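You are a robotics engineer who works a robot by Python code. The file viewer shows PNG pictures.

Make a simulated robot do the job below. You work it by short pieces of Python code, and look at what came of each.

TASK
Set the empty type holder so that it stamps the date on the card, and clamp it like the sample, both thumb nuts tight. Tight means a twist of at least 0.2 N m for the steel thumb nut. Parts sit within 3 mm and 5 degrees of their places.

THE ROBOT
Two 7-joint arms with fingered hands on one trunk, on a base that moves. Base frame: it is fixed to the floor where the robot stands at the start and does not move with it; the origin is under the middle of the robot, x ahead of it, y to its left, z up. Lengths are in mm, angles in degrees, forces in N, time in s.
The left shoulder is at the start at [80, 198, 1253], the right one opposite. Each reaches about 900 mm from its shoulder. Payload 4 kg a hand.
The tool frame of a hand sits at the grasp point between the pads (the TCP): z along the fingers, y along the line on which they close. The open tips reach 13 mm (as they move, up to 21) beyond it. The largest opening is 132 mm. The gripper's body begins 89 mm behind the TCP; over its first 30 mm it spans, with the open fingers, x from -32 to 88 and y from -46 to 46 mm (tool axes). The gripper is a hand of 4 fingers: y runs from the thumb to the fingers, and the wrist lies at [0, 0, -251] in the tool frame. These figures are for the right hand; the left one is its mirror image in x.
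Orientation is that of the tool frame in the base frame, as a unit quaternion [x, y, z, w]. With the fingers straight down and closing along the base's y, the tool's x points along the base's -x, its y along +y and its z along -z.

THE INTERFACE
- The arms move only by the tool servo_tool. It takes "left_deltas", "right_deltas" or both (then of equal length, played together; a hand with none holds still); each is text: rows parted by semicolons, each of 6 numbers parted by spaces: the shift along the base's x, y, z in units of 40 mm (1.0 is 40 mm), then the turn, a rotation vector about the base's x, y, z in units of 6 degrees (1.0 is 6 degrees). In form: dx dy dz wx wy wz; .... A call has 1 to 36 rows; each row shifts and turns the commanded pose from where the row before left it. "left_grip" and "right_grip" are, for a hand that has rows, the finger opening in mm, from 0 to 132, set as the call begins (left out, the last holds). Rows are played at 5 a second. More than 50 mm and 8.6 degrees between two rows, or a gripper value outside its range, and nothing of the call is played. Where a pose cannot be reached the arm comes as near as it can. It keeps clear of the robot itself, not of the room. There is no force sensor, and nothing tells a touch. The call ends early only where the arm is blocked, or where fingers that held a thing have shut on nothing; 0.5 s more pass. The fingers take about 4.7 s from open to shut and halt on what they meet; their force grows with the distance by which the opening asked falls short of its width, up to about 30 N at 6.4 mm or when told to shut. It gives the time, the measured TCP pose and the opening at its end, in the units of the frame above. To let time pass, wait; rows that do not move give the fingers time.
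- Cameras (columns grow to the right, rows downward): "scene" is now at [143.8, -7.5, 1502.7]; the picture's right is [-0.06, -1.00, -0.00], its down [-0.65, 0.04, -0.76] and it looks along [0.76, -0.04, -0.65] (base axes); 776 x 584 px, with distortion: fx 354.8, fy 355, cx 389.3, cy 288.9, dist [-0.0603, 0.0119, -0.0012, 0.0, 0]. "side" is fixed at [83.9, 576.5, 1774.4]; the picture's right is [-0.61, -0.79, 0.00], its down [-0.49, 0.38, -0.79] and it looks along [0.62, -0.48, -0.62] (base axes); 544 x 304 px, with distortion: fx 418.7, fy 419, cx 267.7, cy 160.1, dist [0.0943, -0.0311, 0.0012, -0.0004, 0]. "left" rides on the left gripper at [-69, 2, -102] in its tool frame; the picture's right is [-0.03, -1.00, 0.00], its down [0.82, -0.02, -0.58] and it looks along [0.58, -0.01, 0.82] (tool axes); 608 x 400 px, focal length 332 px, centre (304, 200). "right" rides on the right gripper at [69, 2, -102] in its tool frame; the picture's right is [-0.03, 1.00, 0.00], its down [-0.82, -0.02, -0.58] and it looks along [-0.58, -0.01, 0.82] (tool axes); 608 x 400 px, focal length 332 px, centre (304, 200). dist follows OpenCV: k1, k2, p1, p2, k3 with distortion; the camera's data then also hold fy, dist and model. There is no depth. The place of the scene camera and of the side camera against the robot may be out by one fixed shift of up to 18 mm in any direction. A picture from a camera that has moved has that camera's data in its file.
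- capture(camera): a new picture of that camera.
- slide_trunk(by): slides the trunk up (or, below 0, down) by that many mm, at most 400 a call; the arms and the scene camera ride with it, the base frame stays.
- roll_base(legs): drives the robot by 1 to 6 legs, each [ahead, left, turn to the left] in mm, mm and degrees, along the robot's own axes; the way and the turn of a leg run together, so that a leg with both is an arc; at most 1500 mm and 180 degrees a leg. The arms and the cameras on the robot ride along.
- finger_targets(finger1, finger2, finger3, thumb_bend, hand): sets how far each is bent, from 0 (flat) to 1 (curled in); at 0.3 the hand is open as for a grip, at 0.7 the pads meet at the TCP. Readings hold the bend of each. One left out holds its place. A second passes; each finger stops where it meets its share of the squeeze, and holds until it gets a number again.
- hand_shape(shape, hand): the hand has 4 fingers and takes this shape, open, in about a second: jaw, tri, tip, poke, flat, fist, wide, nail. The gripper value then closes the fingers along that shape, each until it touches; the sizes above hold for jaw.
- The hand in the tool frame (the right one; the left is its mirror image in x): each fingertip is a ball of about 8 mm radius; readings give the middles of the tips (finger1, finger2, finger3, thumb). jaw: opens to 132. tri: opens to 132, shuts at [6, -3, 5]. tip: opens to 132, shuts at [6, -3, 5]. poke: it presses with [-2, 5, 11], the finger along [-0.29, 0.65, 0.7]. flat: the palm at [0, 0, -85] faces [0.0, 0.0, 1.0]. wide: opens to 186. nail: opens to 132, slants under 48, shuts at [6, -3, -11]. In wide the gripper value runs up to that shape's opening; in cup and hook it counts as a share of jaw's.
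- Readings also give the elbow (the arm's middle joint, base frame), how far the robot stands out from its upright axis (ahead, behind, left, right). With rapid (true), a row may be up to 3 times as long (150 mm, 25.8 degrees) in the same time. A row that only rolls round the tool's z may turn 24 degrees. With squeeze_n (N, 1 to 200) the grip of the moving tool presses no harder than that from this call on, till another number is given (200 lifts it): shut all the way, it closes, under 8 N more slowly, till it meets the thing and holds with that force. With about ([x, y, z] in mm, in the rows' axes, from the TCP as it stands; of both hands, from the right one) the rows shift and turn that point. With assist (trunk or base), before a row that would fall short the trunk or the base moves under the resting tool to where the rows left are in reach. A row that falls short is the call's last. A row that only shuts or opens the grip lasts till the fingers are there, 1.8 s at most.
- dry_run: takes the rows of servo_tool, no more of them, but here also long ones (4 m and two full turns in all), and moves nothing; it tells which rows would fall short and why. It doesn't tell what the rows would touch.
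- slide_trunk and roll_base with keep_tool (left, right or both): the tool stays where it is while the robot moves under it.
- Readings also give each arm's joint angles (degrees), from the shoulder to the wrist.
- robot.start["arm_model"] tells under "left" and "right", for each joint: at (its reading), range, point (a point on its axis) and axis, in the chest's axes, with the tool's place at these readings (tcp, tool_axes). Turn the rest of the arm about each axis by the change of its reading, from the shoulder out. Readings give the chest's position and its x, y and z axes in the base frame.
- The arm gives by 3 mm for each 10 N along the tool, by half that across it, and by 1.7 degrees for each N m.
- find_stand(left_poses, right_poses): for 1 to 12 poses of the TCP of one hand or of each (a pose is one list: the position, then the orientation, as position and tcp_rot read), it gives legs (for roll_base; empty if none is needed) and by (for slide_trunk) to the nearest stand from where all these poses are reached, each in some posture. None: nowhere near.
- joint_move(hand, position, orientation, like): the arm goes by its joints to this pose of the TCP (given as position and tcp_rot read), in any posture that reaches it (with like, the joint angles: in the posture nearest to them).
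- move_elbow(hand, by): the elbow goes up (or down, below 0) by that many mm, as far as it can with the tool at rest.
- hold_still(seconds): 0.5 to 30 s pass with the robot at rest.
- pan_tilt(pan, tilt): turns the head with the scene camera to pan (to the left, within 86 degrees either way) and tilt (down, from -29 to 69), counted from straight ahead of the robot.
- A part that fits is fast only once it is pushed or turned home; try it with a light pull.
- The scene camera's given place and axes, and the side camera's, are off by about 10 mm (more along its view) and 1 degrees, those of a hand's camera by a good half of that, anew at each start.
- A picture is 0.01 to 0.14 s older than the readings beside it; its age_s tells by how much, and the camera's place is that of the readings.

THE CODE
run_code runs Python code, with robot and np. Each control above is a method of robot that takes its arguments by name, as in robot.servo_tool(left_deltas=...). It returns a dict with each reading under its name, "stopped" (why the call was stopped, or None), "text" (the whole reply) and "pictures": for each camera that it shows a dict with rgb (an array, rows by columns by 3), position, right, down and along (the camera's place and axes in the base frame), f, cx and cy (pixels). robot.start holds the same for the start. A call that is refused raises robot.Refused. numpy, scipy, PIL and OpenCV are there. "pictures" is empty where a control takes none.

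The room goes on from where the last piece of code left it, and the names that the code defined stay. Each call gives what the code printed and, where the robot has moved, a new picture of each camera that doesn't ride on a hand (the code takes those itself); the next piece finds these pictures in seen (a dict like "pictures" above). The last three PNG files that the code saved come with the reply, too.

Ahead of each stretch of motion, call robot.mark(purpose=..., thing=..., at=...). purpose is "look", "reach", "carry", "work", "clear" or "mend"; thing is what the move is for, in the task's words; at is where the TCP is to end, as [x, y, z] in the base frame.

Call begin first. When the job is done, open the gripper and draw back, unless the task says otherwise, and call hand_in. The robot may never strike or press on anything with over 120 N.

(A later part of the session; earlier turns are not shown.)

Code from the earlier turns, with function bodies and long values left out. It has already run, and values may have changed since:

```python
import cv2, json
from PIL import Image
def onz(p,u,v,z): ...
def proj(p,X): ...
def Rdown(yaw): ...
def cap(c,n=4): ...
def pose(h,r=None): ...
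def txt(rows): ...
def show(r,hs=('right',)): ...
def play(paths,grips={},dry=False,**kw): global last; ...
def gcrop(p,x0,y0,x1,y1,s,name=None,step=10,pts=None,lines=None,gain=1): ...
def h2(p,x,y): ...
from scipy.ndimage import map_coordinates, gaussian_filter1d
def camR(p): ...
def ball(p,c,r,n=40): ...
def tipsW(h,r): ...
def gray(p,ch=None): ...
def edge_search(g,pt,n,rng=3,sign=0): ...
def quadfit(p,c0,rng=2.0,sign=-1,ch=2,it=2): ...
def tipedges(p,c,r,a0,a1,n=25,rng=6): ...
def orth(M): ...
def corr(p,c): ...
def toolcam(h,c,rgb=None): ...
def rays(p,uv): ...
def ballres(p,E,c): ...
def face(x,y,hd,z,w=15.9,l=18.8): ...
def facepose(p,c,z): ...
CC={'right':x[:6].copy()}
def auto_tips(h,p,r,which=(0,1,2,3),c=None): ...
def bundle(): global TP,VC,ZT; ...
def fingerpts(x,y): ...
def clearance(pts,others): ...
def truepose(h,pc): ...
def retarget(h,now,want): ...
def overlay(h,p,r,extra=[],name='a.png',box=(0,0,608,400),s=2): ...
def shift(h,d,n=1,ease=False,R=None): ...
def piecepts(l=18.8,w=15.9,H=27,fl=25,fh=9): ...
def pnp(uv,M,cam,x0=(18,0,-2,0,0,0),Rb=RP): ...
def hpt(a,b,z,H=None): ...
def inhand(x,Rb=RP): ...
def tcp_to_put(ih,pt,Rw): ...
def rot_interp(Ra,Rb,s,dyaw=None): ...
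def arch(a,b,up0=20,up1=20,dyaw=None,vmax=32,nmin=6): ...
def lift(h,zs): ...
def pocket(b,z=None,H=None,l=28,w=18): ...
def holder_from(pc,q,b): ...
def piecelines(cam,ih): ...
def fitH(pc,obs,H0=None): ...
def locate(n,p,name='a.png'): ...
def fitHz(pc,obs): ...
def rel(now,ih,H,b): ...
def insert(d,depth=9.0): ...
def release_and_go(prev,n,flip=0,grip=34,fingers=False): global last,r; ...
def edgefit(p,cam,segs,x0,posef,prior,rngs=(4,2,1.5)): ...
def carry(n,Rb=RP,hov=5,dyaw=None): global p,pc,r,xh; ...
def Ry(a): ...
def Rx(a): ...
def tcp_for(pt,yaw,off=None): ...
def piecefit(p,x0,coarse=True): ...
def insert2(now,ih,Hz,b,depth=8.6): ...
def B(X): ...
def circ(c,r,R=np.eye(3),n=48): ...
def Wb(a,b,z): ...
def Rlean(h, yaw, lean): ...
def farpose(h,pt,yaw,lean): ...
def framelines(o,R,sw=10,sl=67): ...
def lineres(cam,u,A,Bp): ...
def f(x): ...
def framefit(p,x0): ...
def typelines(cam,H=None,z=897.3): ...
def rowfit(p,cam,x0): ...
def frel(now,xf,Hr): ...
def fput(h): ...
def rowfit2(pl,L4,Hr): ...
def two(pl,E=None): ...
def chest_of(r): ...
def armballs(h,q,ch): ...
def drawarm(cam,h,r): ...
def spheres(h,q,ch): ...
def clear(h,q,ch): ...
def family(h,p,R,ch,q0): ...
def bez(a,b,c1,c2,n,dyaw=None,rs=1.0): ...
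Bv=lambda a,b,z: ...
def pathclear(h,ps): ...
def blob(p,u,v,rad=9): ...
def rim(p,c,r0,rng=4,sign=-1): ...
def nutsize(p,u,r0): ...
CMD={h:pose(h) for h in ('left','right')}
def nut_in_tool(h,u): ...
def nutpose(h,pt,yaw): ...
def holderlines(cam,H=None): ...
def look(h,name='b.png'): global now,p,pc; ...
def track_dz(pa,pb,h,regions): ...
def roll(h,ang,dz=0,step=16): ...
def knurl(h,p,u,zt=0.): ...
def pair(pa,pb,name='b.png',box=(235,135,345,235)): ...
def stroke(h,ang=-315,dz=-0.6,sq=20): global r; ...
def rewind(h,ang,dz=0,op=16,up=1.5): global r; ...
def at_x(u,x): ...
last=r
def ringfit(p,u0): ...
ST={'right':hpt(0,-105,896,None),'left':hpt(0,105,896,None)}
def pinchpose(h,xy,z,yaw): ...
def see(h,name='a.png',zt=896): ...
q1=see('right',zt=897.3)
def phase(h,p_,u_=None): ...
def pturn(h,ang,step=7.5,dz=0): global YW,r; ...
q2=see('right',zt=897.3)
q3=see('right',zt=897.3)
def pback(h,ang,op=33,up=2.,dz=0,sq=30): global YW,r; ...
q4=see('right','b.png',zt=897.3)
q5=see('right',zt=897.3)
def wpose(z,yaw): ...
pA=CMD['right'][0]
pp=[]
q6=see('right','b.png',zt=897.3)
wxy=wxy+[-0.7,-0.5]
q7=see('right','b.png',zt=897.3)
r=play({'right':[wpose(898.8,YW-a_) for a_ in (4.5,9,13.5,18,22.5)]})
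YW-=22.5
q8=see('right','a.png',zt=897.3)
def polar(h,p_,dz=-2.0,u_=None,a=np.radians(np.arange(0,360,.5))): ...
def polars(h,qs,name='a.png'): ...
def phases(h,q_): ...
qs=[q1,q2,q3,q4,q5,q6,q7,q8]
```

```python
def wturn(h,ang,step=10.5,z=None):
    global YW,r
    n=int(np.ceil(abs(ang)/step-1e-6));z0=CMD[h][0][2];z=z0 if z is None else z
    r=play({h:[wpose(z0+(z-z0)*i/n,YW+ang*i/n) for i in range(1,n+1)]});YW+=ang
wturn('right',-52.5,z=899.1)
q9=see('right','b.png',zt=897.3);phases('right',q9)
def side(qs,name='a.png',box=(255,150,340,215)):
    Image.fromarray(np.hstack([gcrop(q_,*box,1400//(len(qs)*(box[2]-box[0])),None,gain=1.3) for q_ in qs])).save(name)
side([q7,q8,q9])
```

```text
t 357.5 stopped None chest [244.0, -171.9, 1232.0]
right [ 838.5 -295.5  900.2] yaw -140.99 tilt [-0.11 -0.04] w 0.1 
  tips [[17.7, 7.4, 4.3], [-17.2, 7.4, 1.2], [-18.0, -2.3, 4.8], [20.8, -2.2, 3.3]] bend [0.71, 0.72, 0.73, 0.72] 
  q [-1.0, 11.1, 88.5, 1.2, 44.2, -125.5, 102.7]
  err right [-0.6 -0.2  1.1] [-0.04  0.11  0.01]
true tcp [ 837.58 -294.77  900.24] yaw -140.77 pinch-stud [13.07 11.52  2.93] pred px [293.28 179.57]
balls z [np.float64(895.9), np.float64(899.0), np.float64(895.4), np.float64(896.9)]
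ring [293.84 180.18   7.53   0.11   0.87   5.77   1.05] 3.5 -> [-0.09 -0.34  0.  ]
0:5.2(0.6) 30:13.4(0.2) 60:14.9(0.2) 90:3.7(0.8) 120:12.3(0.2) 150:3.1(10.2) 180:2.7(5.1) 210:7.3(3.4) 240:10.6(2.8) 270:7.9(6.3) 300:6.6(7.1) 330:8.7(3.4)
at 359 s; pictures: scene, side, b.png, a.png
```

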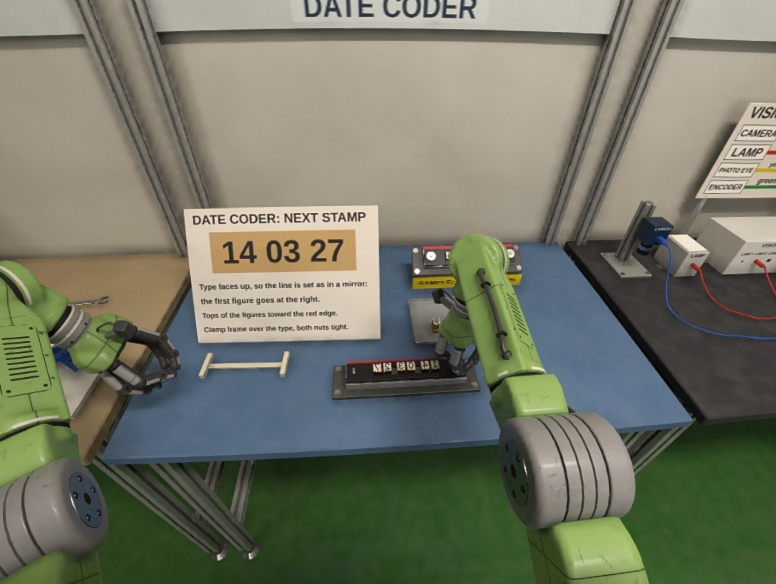

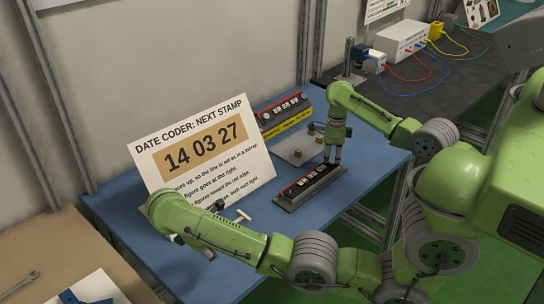

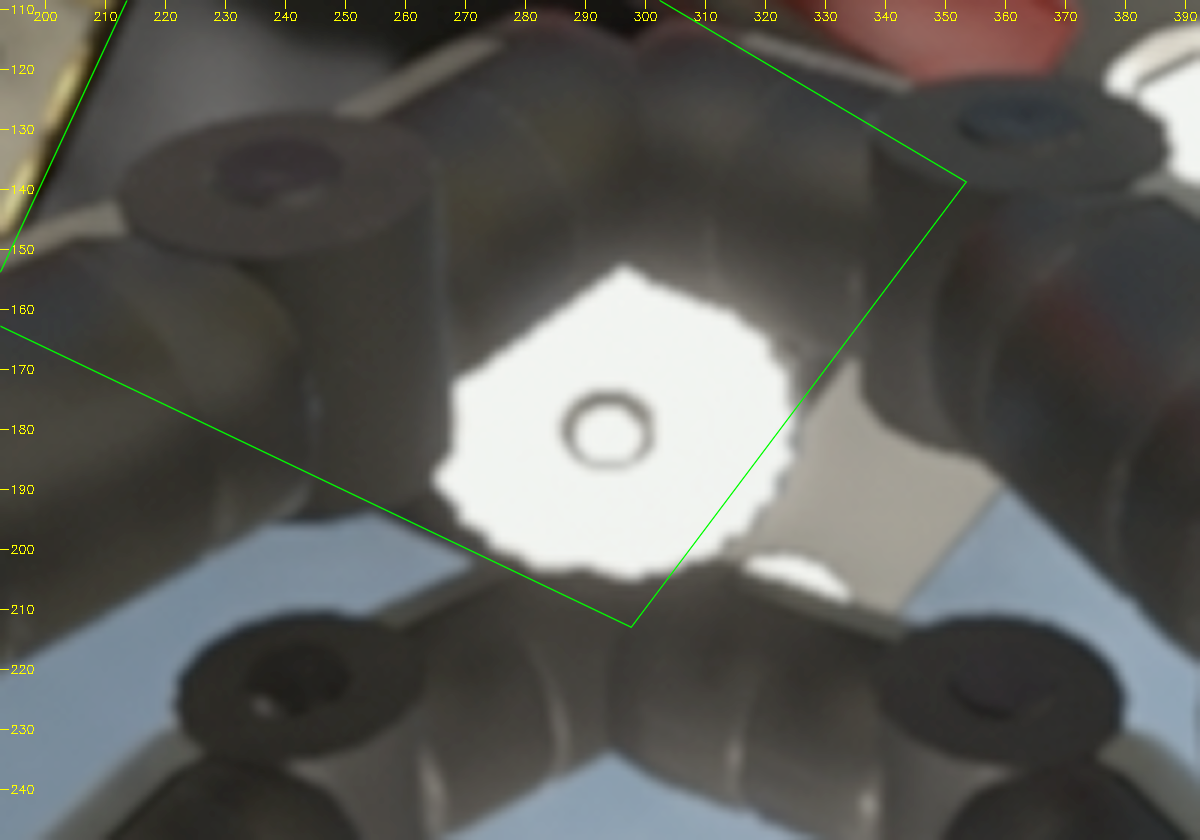

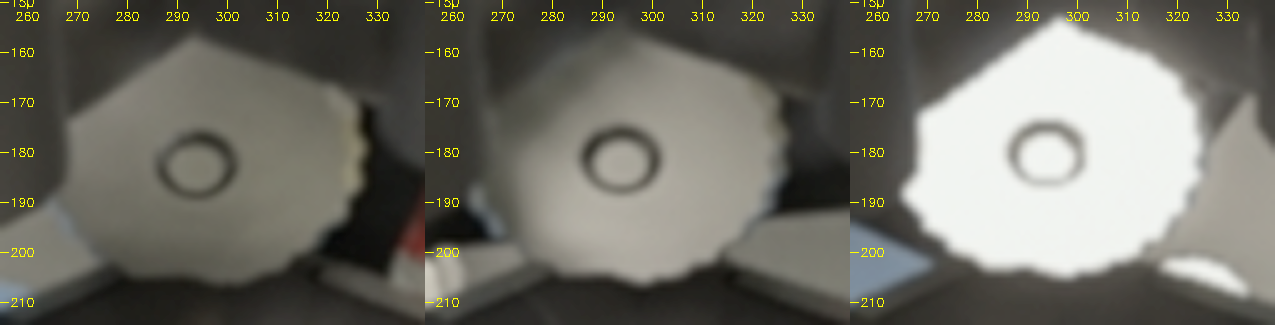

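```python
wturn('right',-37.5,z=898.4)
q10=see('right','b.png',zt=897.3);phases('right',q10)
side([q8,q9,q10])
```

```text
t 362.0 stopped None chest [243.4, -171.5, 1232.6]
right [ 839.6 -293.6  899.2] yaw -178.40 tilt [0.11 0.  ] w 0.1 
  tips [[17.7, 7.4, 4.3], [-17.2, 7.4, 1.2], [-18.0, -2.3, 4.8], [20.8, -2.2, 3.3]] bend [0.71, 0.72, 0.73, 0.72] 
  q [-1.1, 11.3, 88.2, 1.2, 44.0, -125.3, 140.0]
  err right [0.5 1.7 0.8] [ 0.   -0.11  0.1 ]
true tcp [ 836.92 -294.45  899.91] yaw -178.50 pinch-stud [16.46  0.93  2.63] pred px [292.75 177.97]
balls z [np.float64(895.7), np.float64(898.7), np.float64(895.1), np.float64(896.6)]
ring [279.84 199.61  34.79 -18.03 -29.05  27.95   8.77] 13.6 -> [-10.24   5.29   0.  ]
0:0.9(0.9) 30:7.8(0.6) 60:3.4(0.6) 90:7.4(0.1) 120:10.1(3.5) 150:12.9(3.8) 180:7.8(1.7) 210:8.0(0.3) 240:3.7(1.1) 270:14.8(5.0) 300:13.9(6.9) 330:11.5(0.5)
at 363 s; pictures: scene, side, b.png, a.png
```

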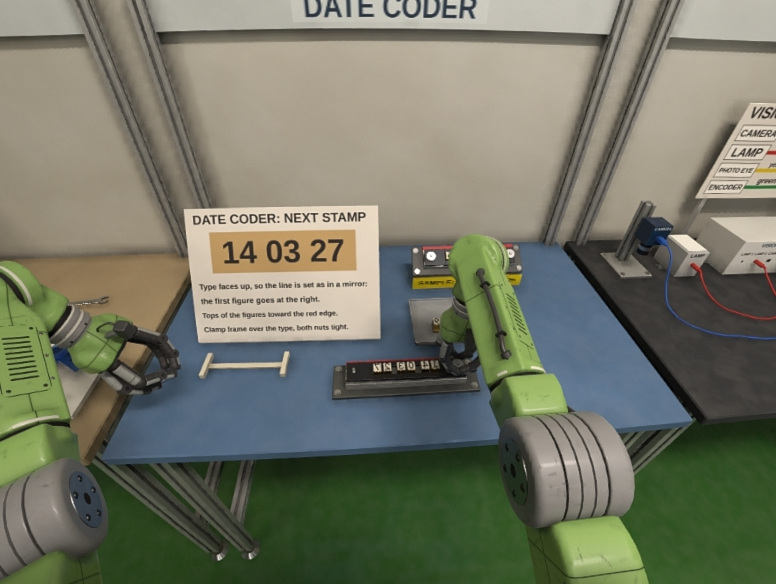

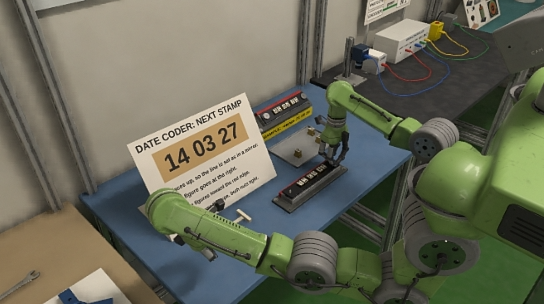

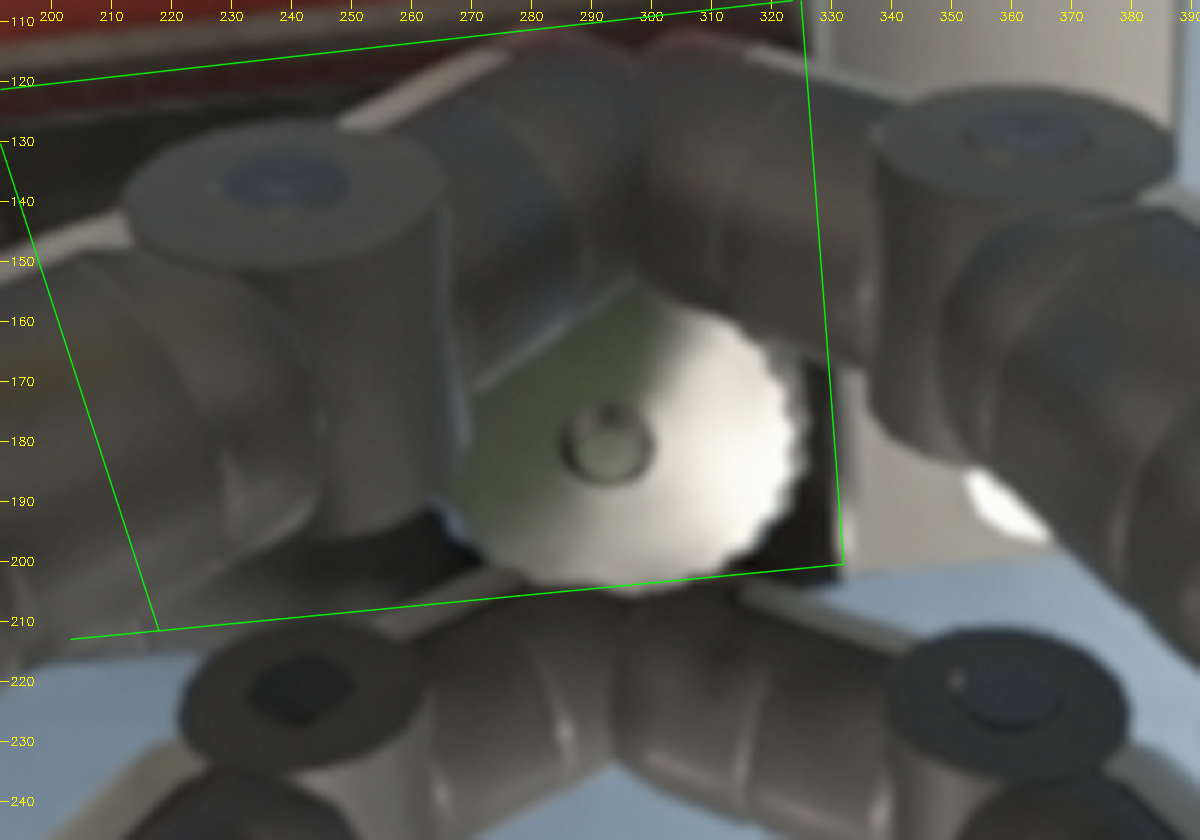

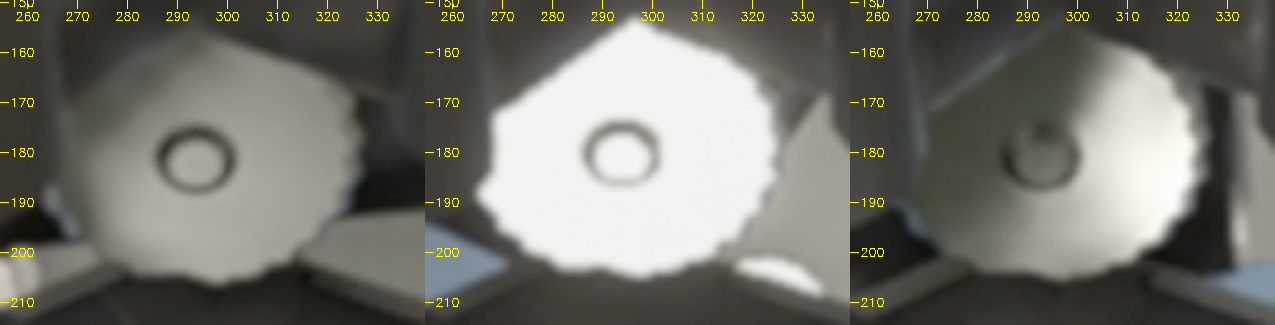

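```python
def wback(h,ang,zup=901.5,zend=899.0,op=16):
    global YW,r
    r=play({h:[CMD[h]]},{h:op})
    n=int(np.ceil(abs(ang)/22))
    r=play({h:[wpose(zup,YW)]+[wpose(zup if i<n else zend,YW+ang*i/n) for i in range(1,n+1)]});YW+=ang
    assert not r['stopped'] and np.linalg.norm(pose(h)[0]-CMD[h][0])<4.5
    assert max(abs(abs(t_[1])-16) for t_ in last[h+'_fingertips'])<3.5
    q_=cap(h,3)
    r=play({h:[CMD[h]]},{h:0});return q_
q11=wback('right',210,zend=898.6)
q12=see('right','b.png',zt=897.3)
wturn('right',-112.5,14.1,z=898.5)
q13=see('right','b.png',zt=897.3)
side([q11,q12,q13])
```

```text
t 366.4 stopped None chest [242.8, -171.9, 1232.4]
right [ 838.5 -295.1  898.5] yaw -178.51 tilt [ 0.   -0.23] w 17.9 
  tips [[18.2, 17.0, 5.4], [-17.9, 16.1, 5.7], [-18.6, -18.2, 4.8], [19.6, -17.0, 5.3]] bend [0.65, 0.65, 0.64, 0.64] 
  q [-1.0, 11.3, 88.2, 1.2, 43.9, -125.4, 140.1]
  err right [-0.6  0.2  0.1] [-0.23 -0.   -0.01]
Traceback (most recent call last):
  File "code109", line 10, in <module>
    q11=wback('right',210,zend=898.6)
  File "code109", line 5, in wback
    r=play({h:[wpose(zup,YW)]+[wpose(zup if i<n else zend,YW+ang*i/n) for i in range(1,n+1)]});YW+=ang
  File "code9", line 11, in play
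    r=robot.servo_tool(**a,**kw);last=r
Refused: row 11 steps farther than a row can; nothing moved
at 367 s; pictures: scene, side
```

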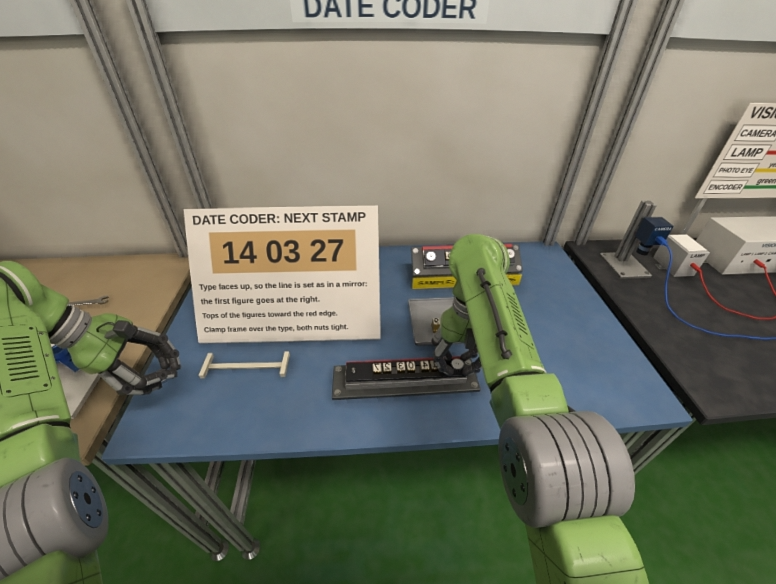

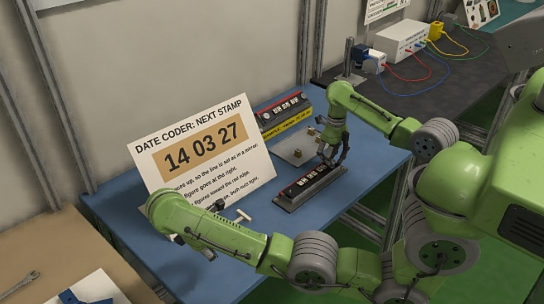

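```python
def wback(h,ang,zup=901.2,zend=899.0,op=16,opened=False):
    global YW,r
    if not opened: r=play({h:[CMD[h]]},{h:op})
    n=int(np.ceil(abs(ang)/22))
    r=play({h:[wpose(zup,YW)]+[wpose(zup,YW+ang*i/n) for i in range(1,n+1)]+[wpose(zend,YW+ang)]});YW+=ang
    assert not r['stopped'] and np.linalg.norm(pose(h)[0]-CMD[h][0])<4.5
    assert max(abs(abs(t_[1])-16) for t_ in last[h+'_fingertips'])<3.5
    q_=cap(h,3)
    r=play({h:[CMD[h]]},{h:0});return q_
q11=wback('right',210,zend=898.5,opened=True)
q12=see('right','b.png',zt=897.3)
wturn('right',-112.5,14.1,z=898.5)
q13=see('right','b.png',zt=897.3)
side([q11,q12,q13])
```

```text
t 371.8 stopped None chest [242.3, -172.5, 1234.6]
right [ 837.5 -294.9  900.8] yaw 31.80 tilt [-0.31  0.27] w 16.2 
  tips [[17.4, 14.9, 4.8], [-18.7, 14.8, 4.6], [-17.5, -15.7, 5.2], [18.1, -16.0, 5.3]] bend [0.65, 0.66, 0.65, 0.65] 
  q [-0.8, 10.8, 66.9, 34.5, 60.0, -147.3, -54.7]
  err right [-1.6  0.4  2.3] [0.27 0.31 0.3 ]
t 374.4 stopped None chest [243.6, -171.9, 1236.9]
right [ 838.  -294.1  899.4] yaw 31.69 tilt [-0.42  0.24] w 0.0 
  tips [[18.4, 1.9, 3.3], [-17.3, 3.8, 3.0], [-17.6, -4.1, 2.9], [19.4, -4.1, 3.2]] bend [0.73, 0.73, 0.72, 0.72] 
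  q [-0.9, 10.8, 66.8, 34.6, 59.8, -147.1, -54.7]
  err right [-1.1  1.2  0.9] [0.24 0.42 0.19]
true tcp [ 838.29 -295.    899.39] yaw 31.65 pinch-stud [-15.48  -9.53   2.14] pred px [291.55 182.46]
balls z [np.float64(896.2), np.float64(896.4), np.float64(896.4), np.float64(896.2)]
ring [288.95 182.12   7.92   0.13   1.07   5.33   0.76] 6.6 -> [ 0.37 -0.95  0.  ]
t 378.0 stopped None chest [243.8, -173.1, 1233.2]
right [ 838.9 -295.2  899.9] yaw -81.08 tilt [-0.1   0.24] w 0.0 
  tips [[18.1, 0.9, 2.2], [-18.0, 5.7, 5.4], [-18.5, -0.9, 1.2], [19.5, -6.8, 4.4]] bend [0.73, 0.71, 0.74, 0.7] 
  q [-0.8, 9.6, 81.3, 14.4, 49.4, -133.3, 47.6]
  err right [-0.2  0.1  1.4] [ 0.24  0.1  -0.08]
true tcp [ 840.16 -295.89  899.52] yaw -81.18 pinch-stud [-1.05 16.81  2.27] pred px [287.51 179.22]
balls z [np.float64(897.4), np.float64(894.1), np.float64(898.3), np.float64(895.2)]
ring [293.57 180.12   7.42  -1.92   1.29   4.75   0.83] 7.7 -> [ 2.37 -0.09  0.  ]
at 379 s; pictures: scene, side, b.png, a.png
```

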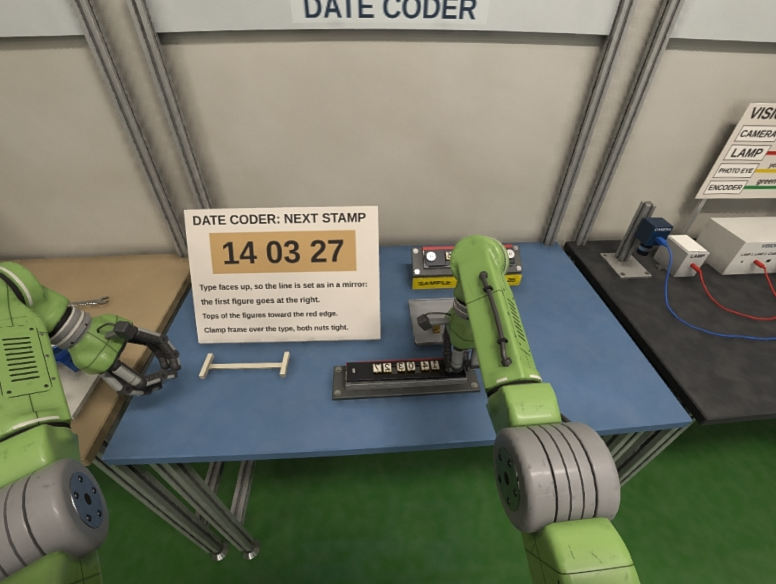

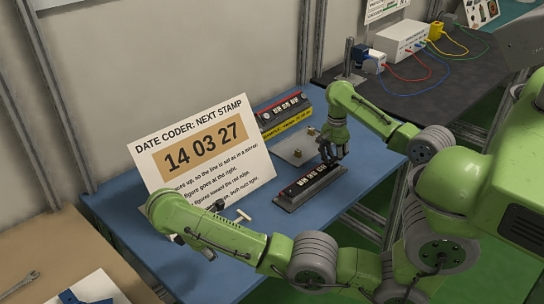

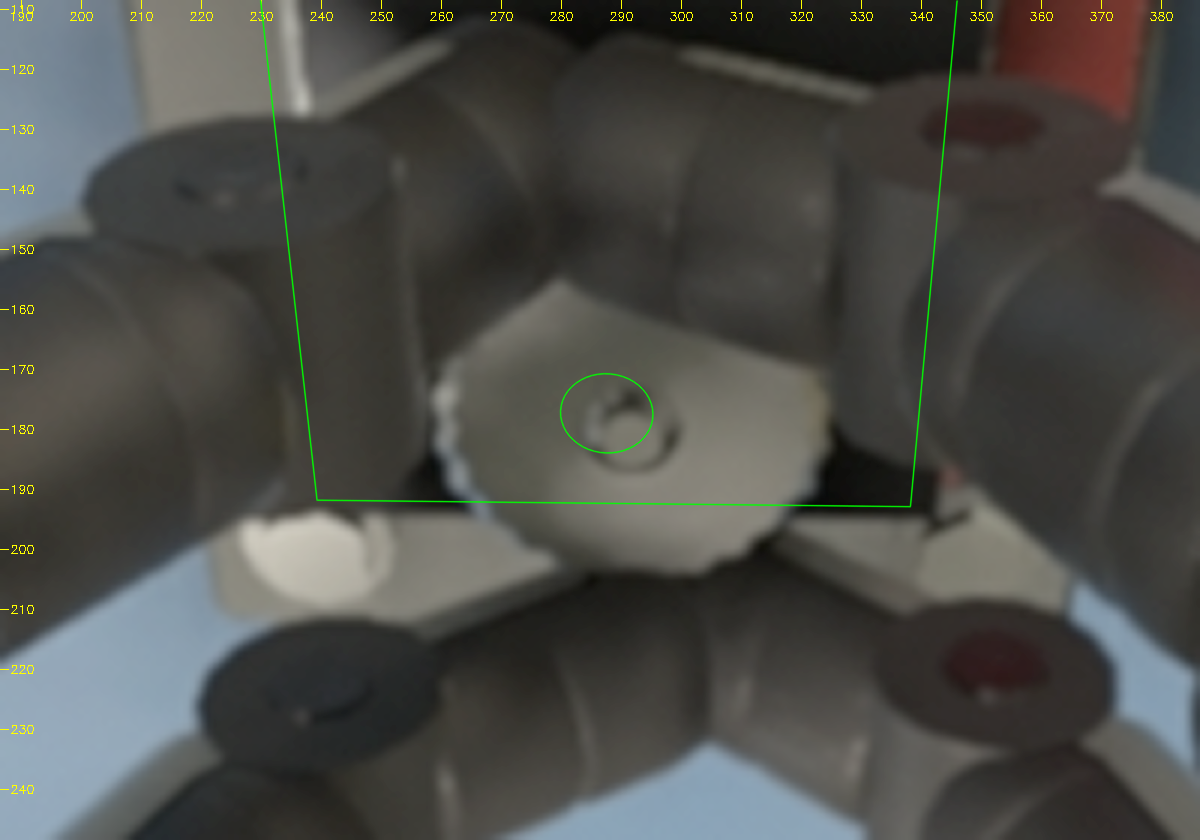

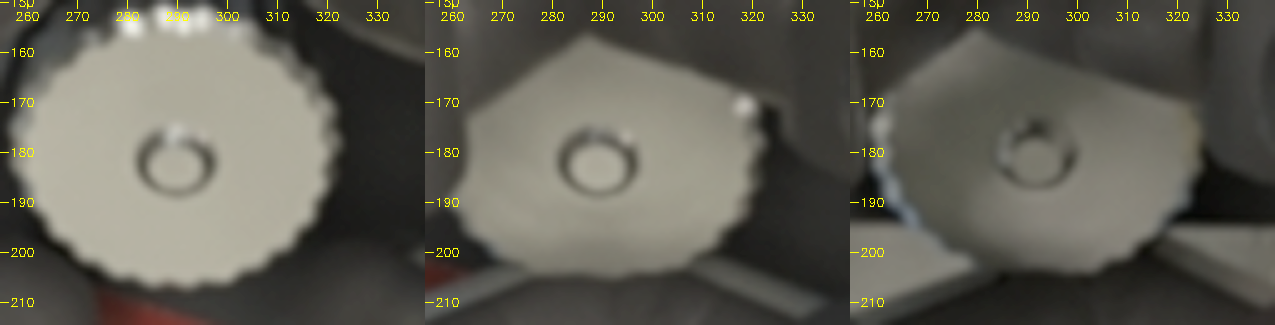

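```python
wturn('right',-22.5,4.5,z=897.5)
q14=see('right','b.png',zt=897.3)
side([q13,q14])
```

```text
t 382.8 stopped None chest [243.3, -173.1, 1233.3]
right [ 838.8 -295.1  899.7] yaw -103.65 tilt [0.41 0.03] w 0.0 
  tips [[18.1, 0.9, 2.2], [-18.0, 7.3, 6.0], [-18.5, -0.9, 1.2], [19.5, -6.8, 4.4]] bend [0.73, 0.7, 0.74, 0.7] 
  q [-0.9, 9.4, 84.5, 9.8, 46.9, -129.6, 67.8]
  err right [-0.3  0.2  2.2] [ 0.03 -0.41 -0.15]
true tcp [ 838.18 -295.53  899.11] yaw -103.78 pinch-stud [ 4.02 16.86  1.91] pred px [291.78 180.97]
balls z [np.float64(897.0), np.float64(893.1), np.float64(897.8), np.float64(894.8)]
ring [291.71 180.5    7.62  -0.09   1.44   5.63   0.97] 3.6 -> [0.03 0.21 0.  ]
at 384 s; pictures: scene, side, b.png, a.png
```

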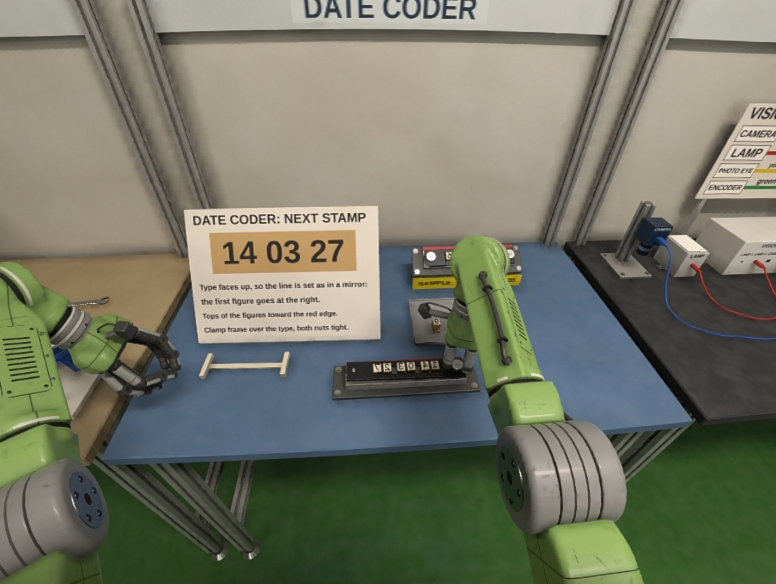

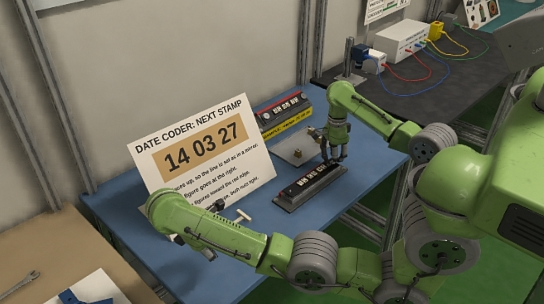

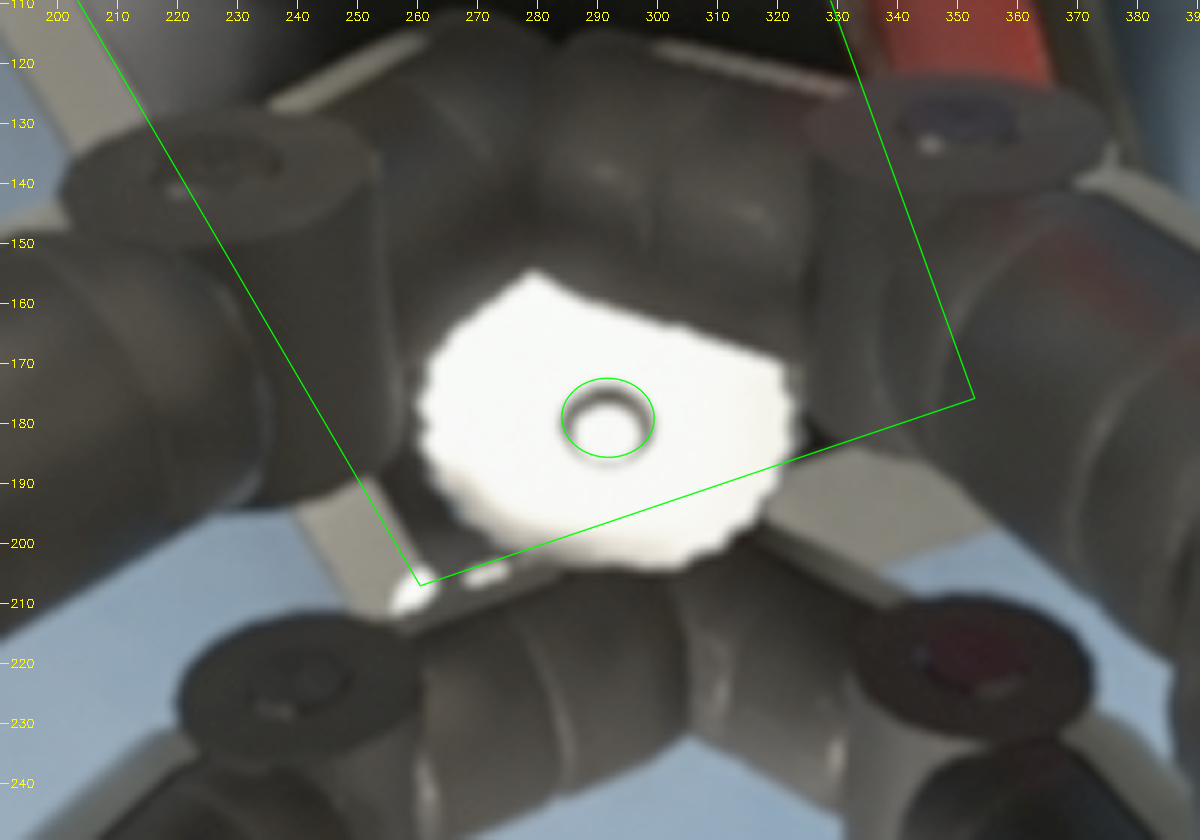

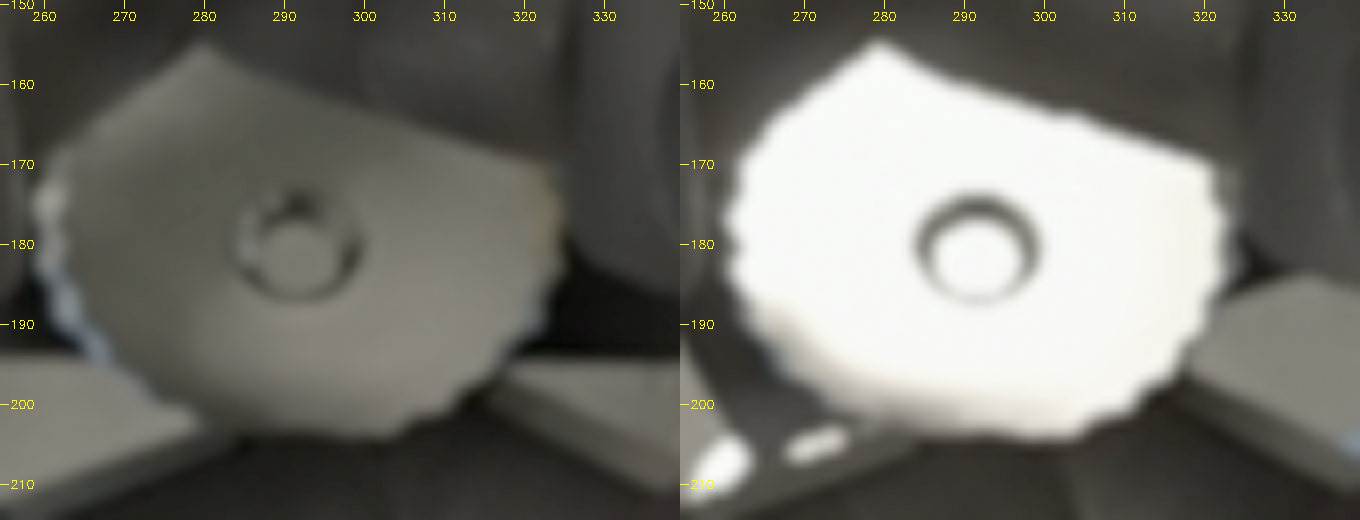

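```python
wturn('right',-82.5,10.5,z=897.9)
q15=see('right','b.png',zt=897.3)
side([q14,q15])
```

```text
t 388.4 stopped None chest [243.3, -173.2, 1233.3]
right [ 839.1 -295.3  900. ] yaw 173.81 tilt [ 0.11 -0.12] w 0.0 
  tips [[18.1, 0.9, 2.2], [-18.0, 7.3, 6.0], [-18.5, -0.9, 1.2], [19.5, -6.8, 4.4]] bend [0.73, 0.7, 0.74, 0.7] 
  q [-1.0, 11.3, 88.1, 1.2, 43.9, -125.1, 147.7]
  err right [0.  0.  2.1] [-0.12 -0.11 -0.19]
true tcp [ 837.54 -295.41  900.63] yaw 173.66 pinch-stud [16.98 -2.49  3.32] pred px [290.03 178.52]
balls z [np.float64(898.4), np.float64(894.6), np.float64(899.4), np.float64(896.2)]
ring [291.   182.99  21.83 -12.48 -14.94  17.01   5.87] 9.4 -> [-2.09 -0.07  0.  ]
at 390 s; pictures: scene, side, b.png, a.png
```

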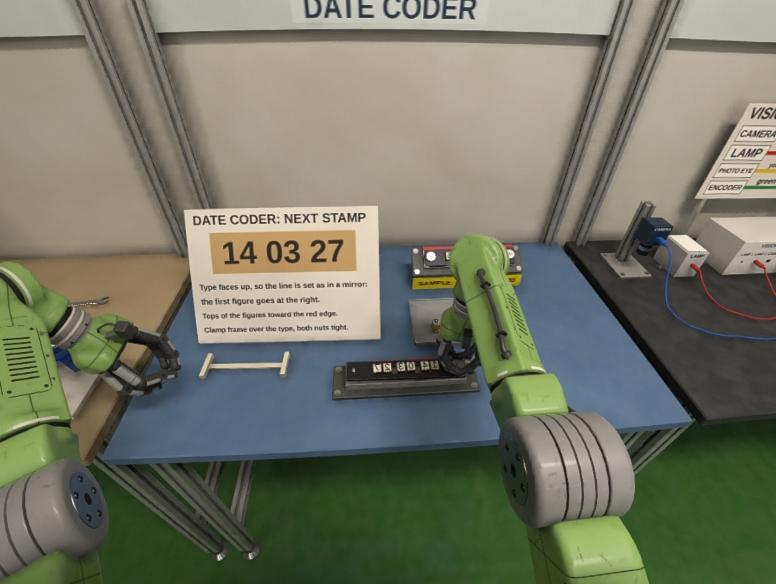

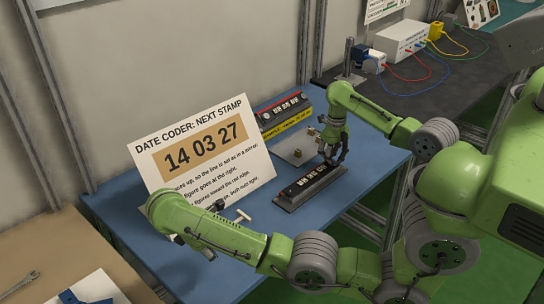

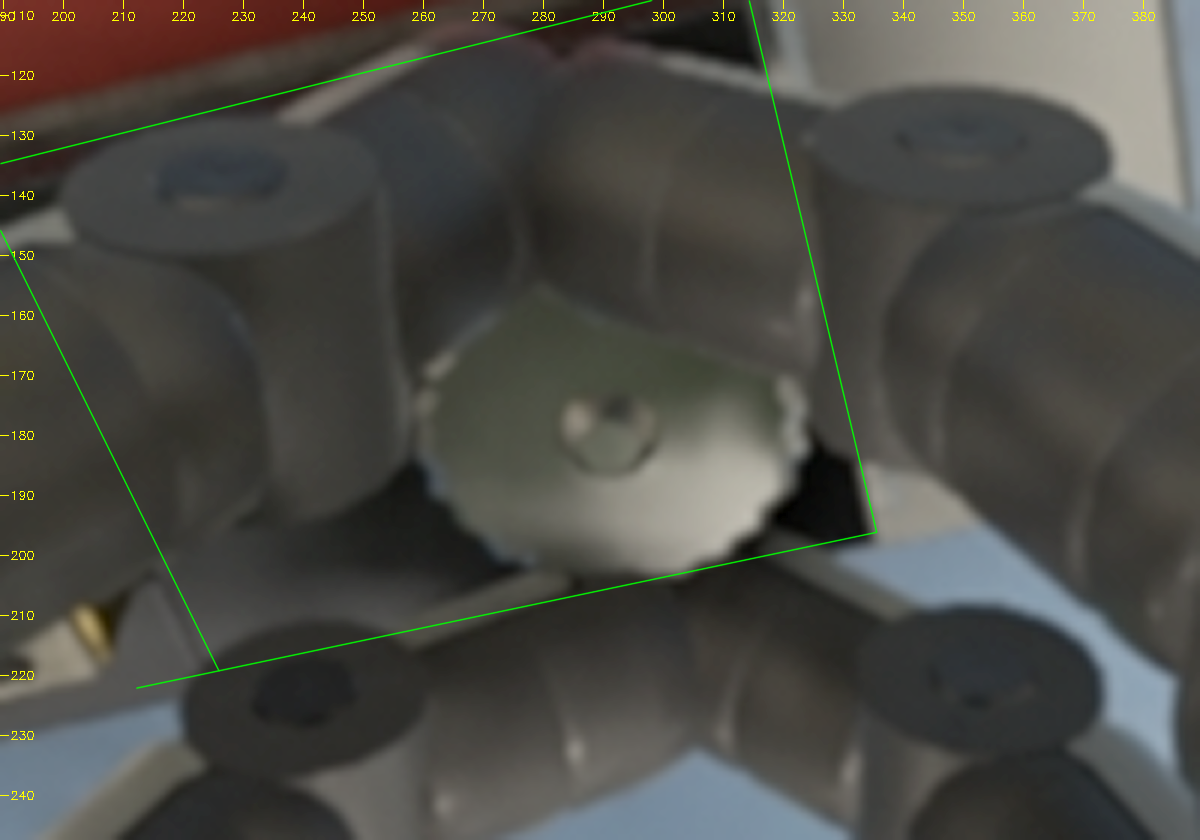

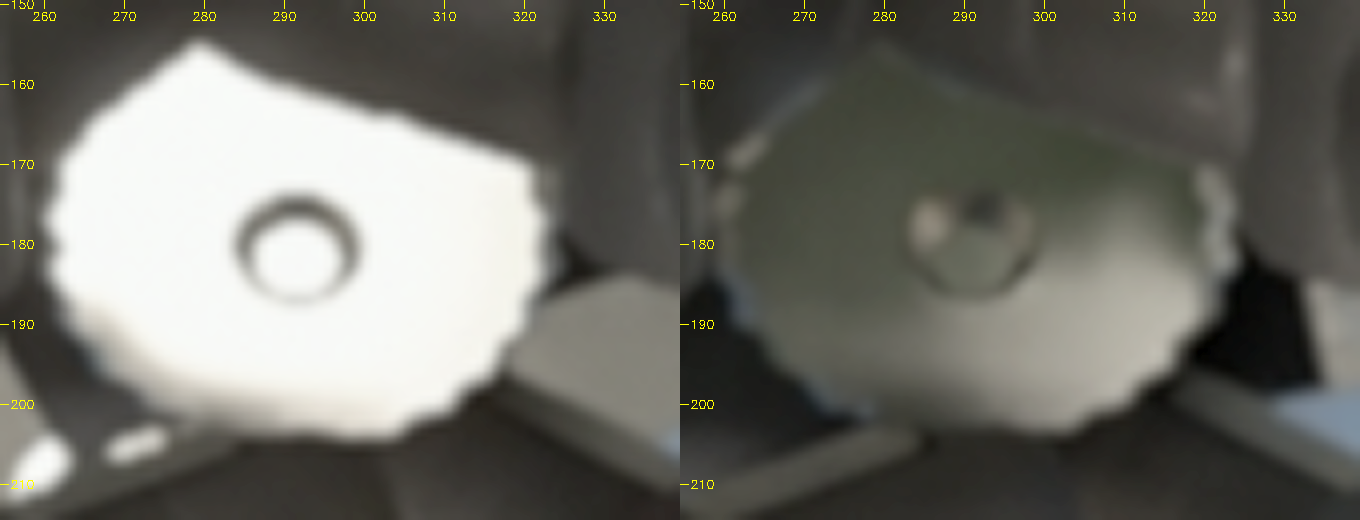

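```python
q16=wback('right',176,zend=897.3)
q17=see('right','b.png',zt=897.3)
wturn('right',-82.5,10.5,z=897.4)
q18=see('right','b.png',zt=897.3)
side([q16,q17,q18])
gcrop(q16,190,90,390,240,6,'c.png',10,gain=1.6)
```

```text
t 393.0 stopped None chest [243.6, -173.4, 1233.3]
right [ 839.3 -295.6  900. ] yaw 173.81 tilt [ 0.23 -0.01] w 17.6 
  tips [[18.6, 16.0, 6.0], [-18.8, 16.1, 5.4], [-17.7, -16.5, 5.1], [17.9, -17.0, 5.1]] bend [0.65, 0.65, 0.65, 0.65] 
  q [-0.9, 11.0, 88.3, 1.3, 43.9, -125.0, 147.6]
  err right [ 0.2 -0.3  2.1] [-0.01 -0.23 -0.19]
t 395.6 stopped None chest [243.3, -173.0, 1233.4]
right [ 840.5 -294.1  899.6] yaw -9.64 tilt [0.01 0.11] w 16.0 
  tips [[17.9, 15.2, 4.8], [-18.8, 16.1, 5.4], [-17.7, -16.5, 5.1], [18.0, -16.0, 5.4]] bend [0.66, 0.65, 0.65, 0.65] 
  q [-0.9, 10.2, 70.2, 30.8, 57.3, -144.0, -16.0]
  err right [1.4 1.2 2.3] [ 0.11 -0.01  0.36]
t 398.4 stopped None chest [243.5, -173.6, 1233.3]
right [ 839.1 -295.9  898.3] yaw -9.52 tilt [0. 0.] w 0.1 
  tips [[18.3, 6.6, 5.1], [-18.7, 5.8, 4.4], [-18.2, -6.4, 4.2], [18.7, -5.1, 4.9]] bend [0.71, 0.71, 0.71, 0.7] 
  q [-0.9, 10.2, 70.1, 30.7, 57.2, -144.1, -16.0]
  err right [ 0.  -0.6  1. ] [0.   0.   0.48]
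true tcp [ 838.49 -295.17  898.34] yaw -9.44 pinch-stud [-17.71   2.69   1.08] pred px [292.17 183.29]
balls z [np.float64(893.3), np.float64(893.9), np.float64(894.1), np.float64(893.5)]
ring [292.25 181.64   7.91  -0.09   1.9    5.44   0.93] 5.7 -> [-0.73  0.18  0.  ]
t 402.1 stopped None chest [243.3, -173.2, 1233.3]
right [ 837.7 -294.9  898.3] yaw -92.43 tilt [-0.07  0.41] w 0.1 
  tips [[17.8, 6.0, 3.6], [-17.8, 4.9, 4.4], [-17.8, -4.8, 4.0], [19.9, -3.3, 4.8]] bend [0.71, 0.72, 0.72, 0.7] 
  q [-0.8, 9.5, 83.2, 11.4, 48.0, -131.0, 57.3]
  err right [-1.4  0.4  0.9] [0.41 0.07 0.07]
true tcp [ 838.38 -295.29  898.12] yaw -92.04 pinch-stud [ 0.58 17.61  0.95] pred px [291.62 182.97]
balls z [np.float64(894.6), np.float64(893.6), np.float64(894.0), np.float64(893.5)]
ring [292.7  181.05   7.86  -0.02   2.11   5.23   0.92] 5.5 -> [0.47 0.84 0.  ]
at 403 s; pictures: scene, side, b.png, a.png, c.png
```

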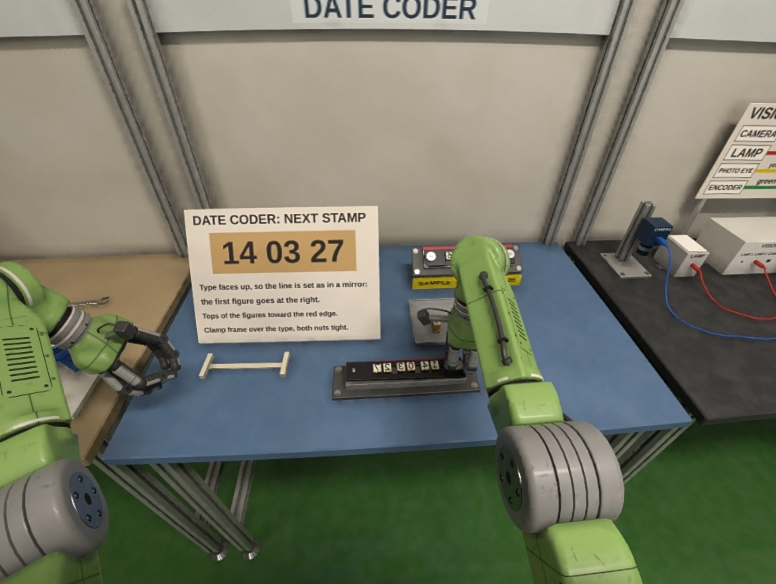

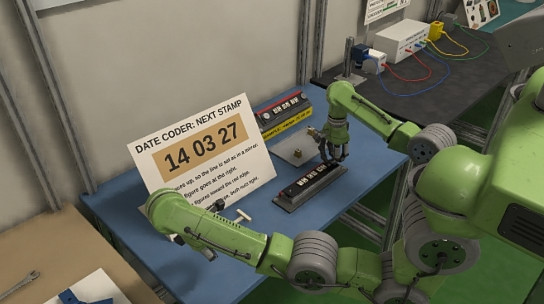

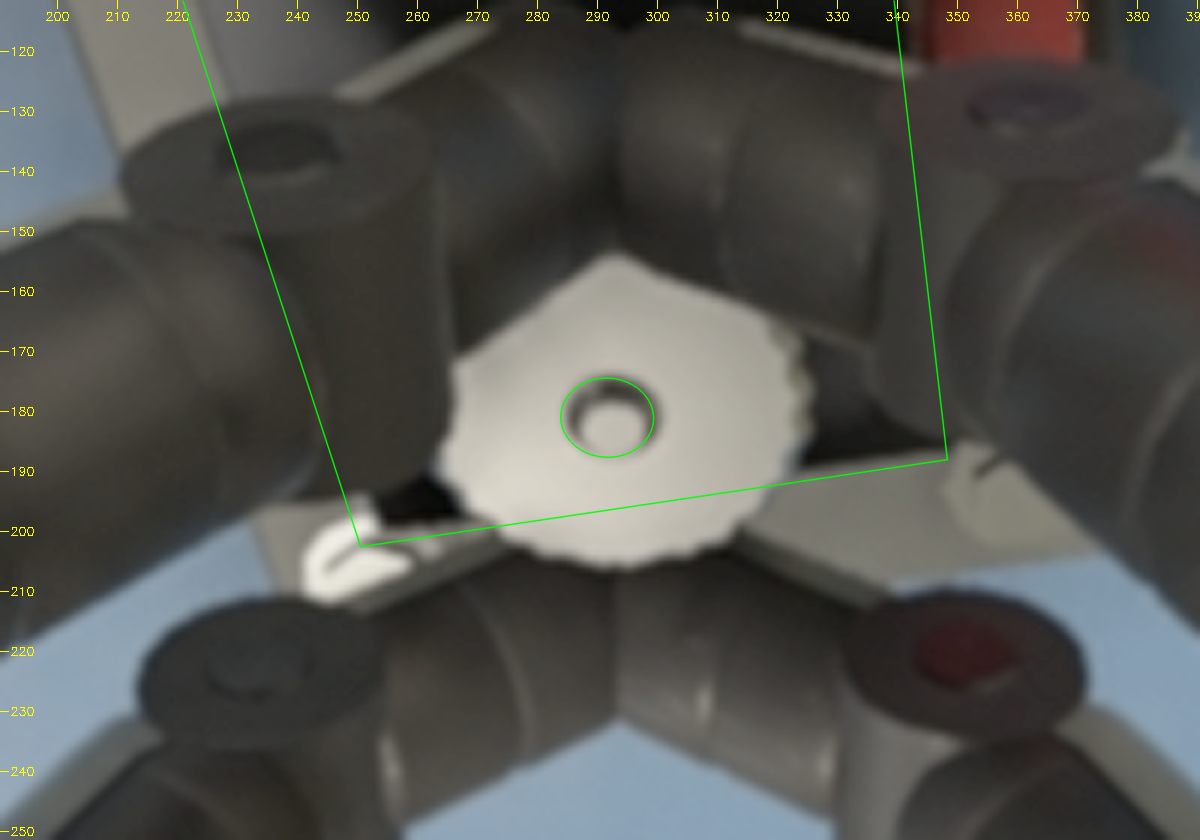

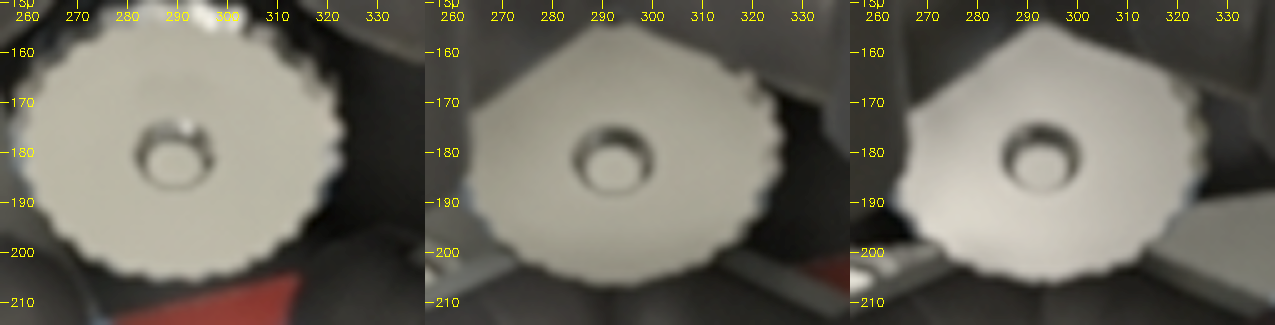

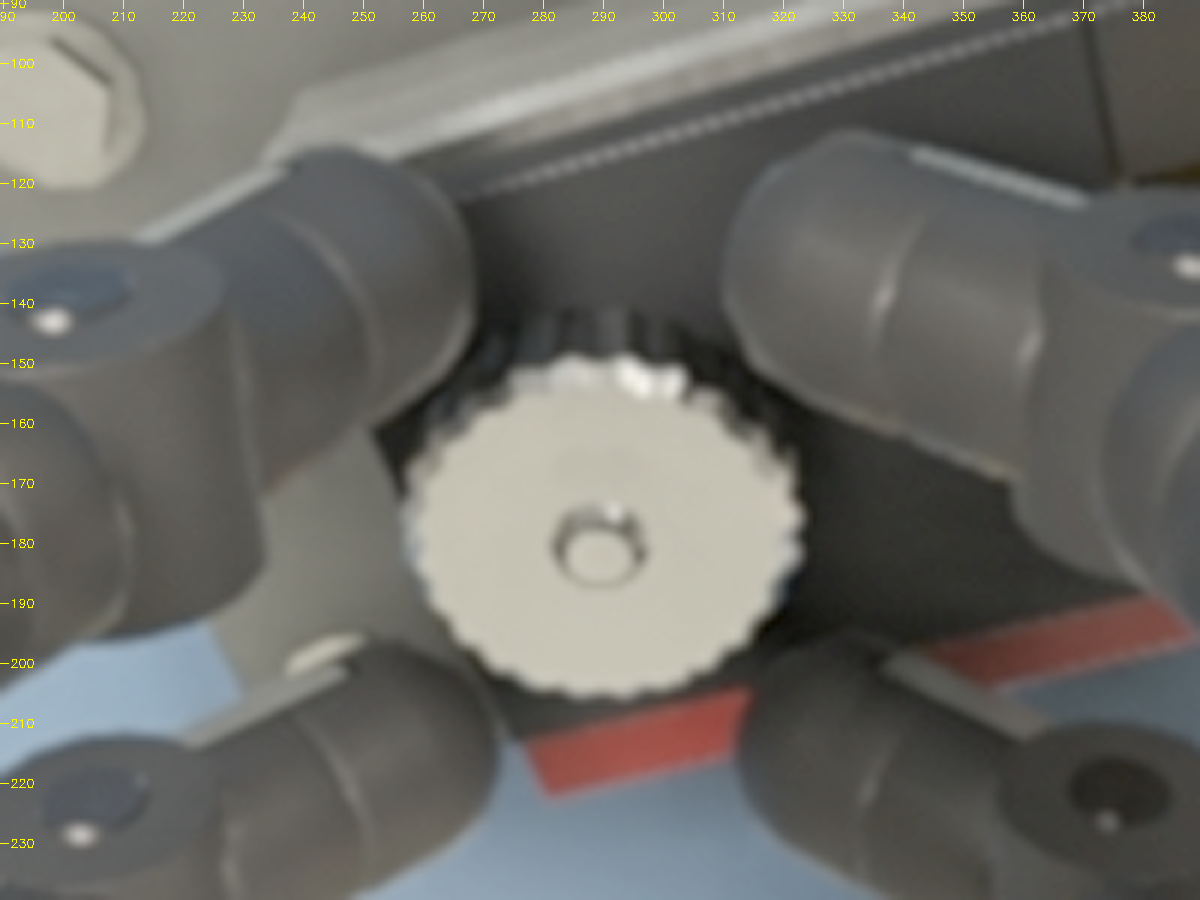

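```python
wturn('right',-82.5,10.5,z=897.5)
q19=see('right','b.png',zt=897.3)
side([q17,q18,q19])
```

```text
t 407.4 stopped None chest [243.5, -173.1, 1233.3]
right [ 839.8 -294.   897.8] yaw -175.19 tilt [ 0.23 -0.1 ] w 0.1 
  tips [[17.8, 6.0, 3.6], [-17.8, 4.9, 4.4], [-17.8, -4.8, 4.0], [19.0, -3.0, 5.0]] bend [0.71, 0.72, 0.72, 0.7] 
  q [-1.0, 10.8, 88.4, 1.2, 43.6, -124.6, 136.3]
  err right [0.7 1.3 0.3] [-0.1  -0.23 -0.19]
true tcp [ 839.18 -295.02  897.86] yaw -174.98 pinch-stud [18.66  1.47  0.62] pred px [291.12 185.75]
balls z [np.float64(894.3), np.float64(893.4), np.float64(893.8), np.float64(892.9)]
ring [292.16 180.96   7.32  -0.72   1.13   5.41   2.01] 15.6 -> [ 2.19 -0.28  0.  ]
at 409 s; pictures: scene, side, b.png, a.png
```

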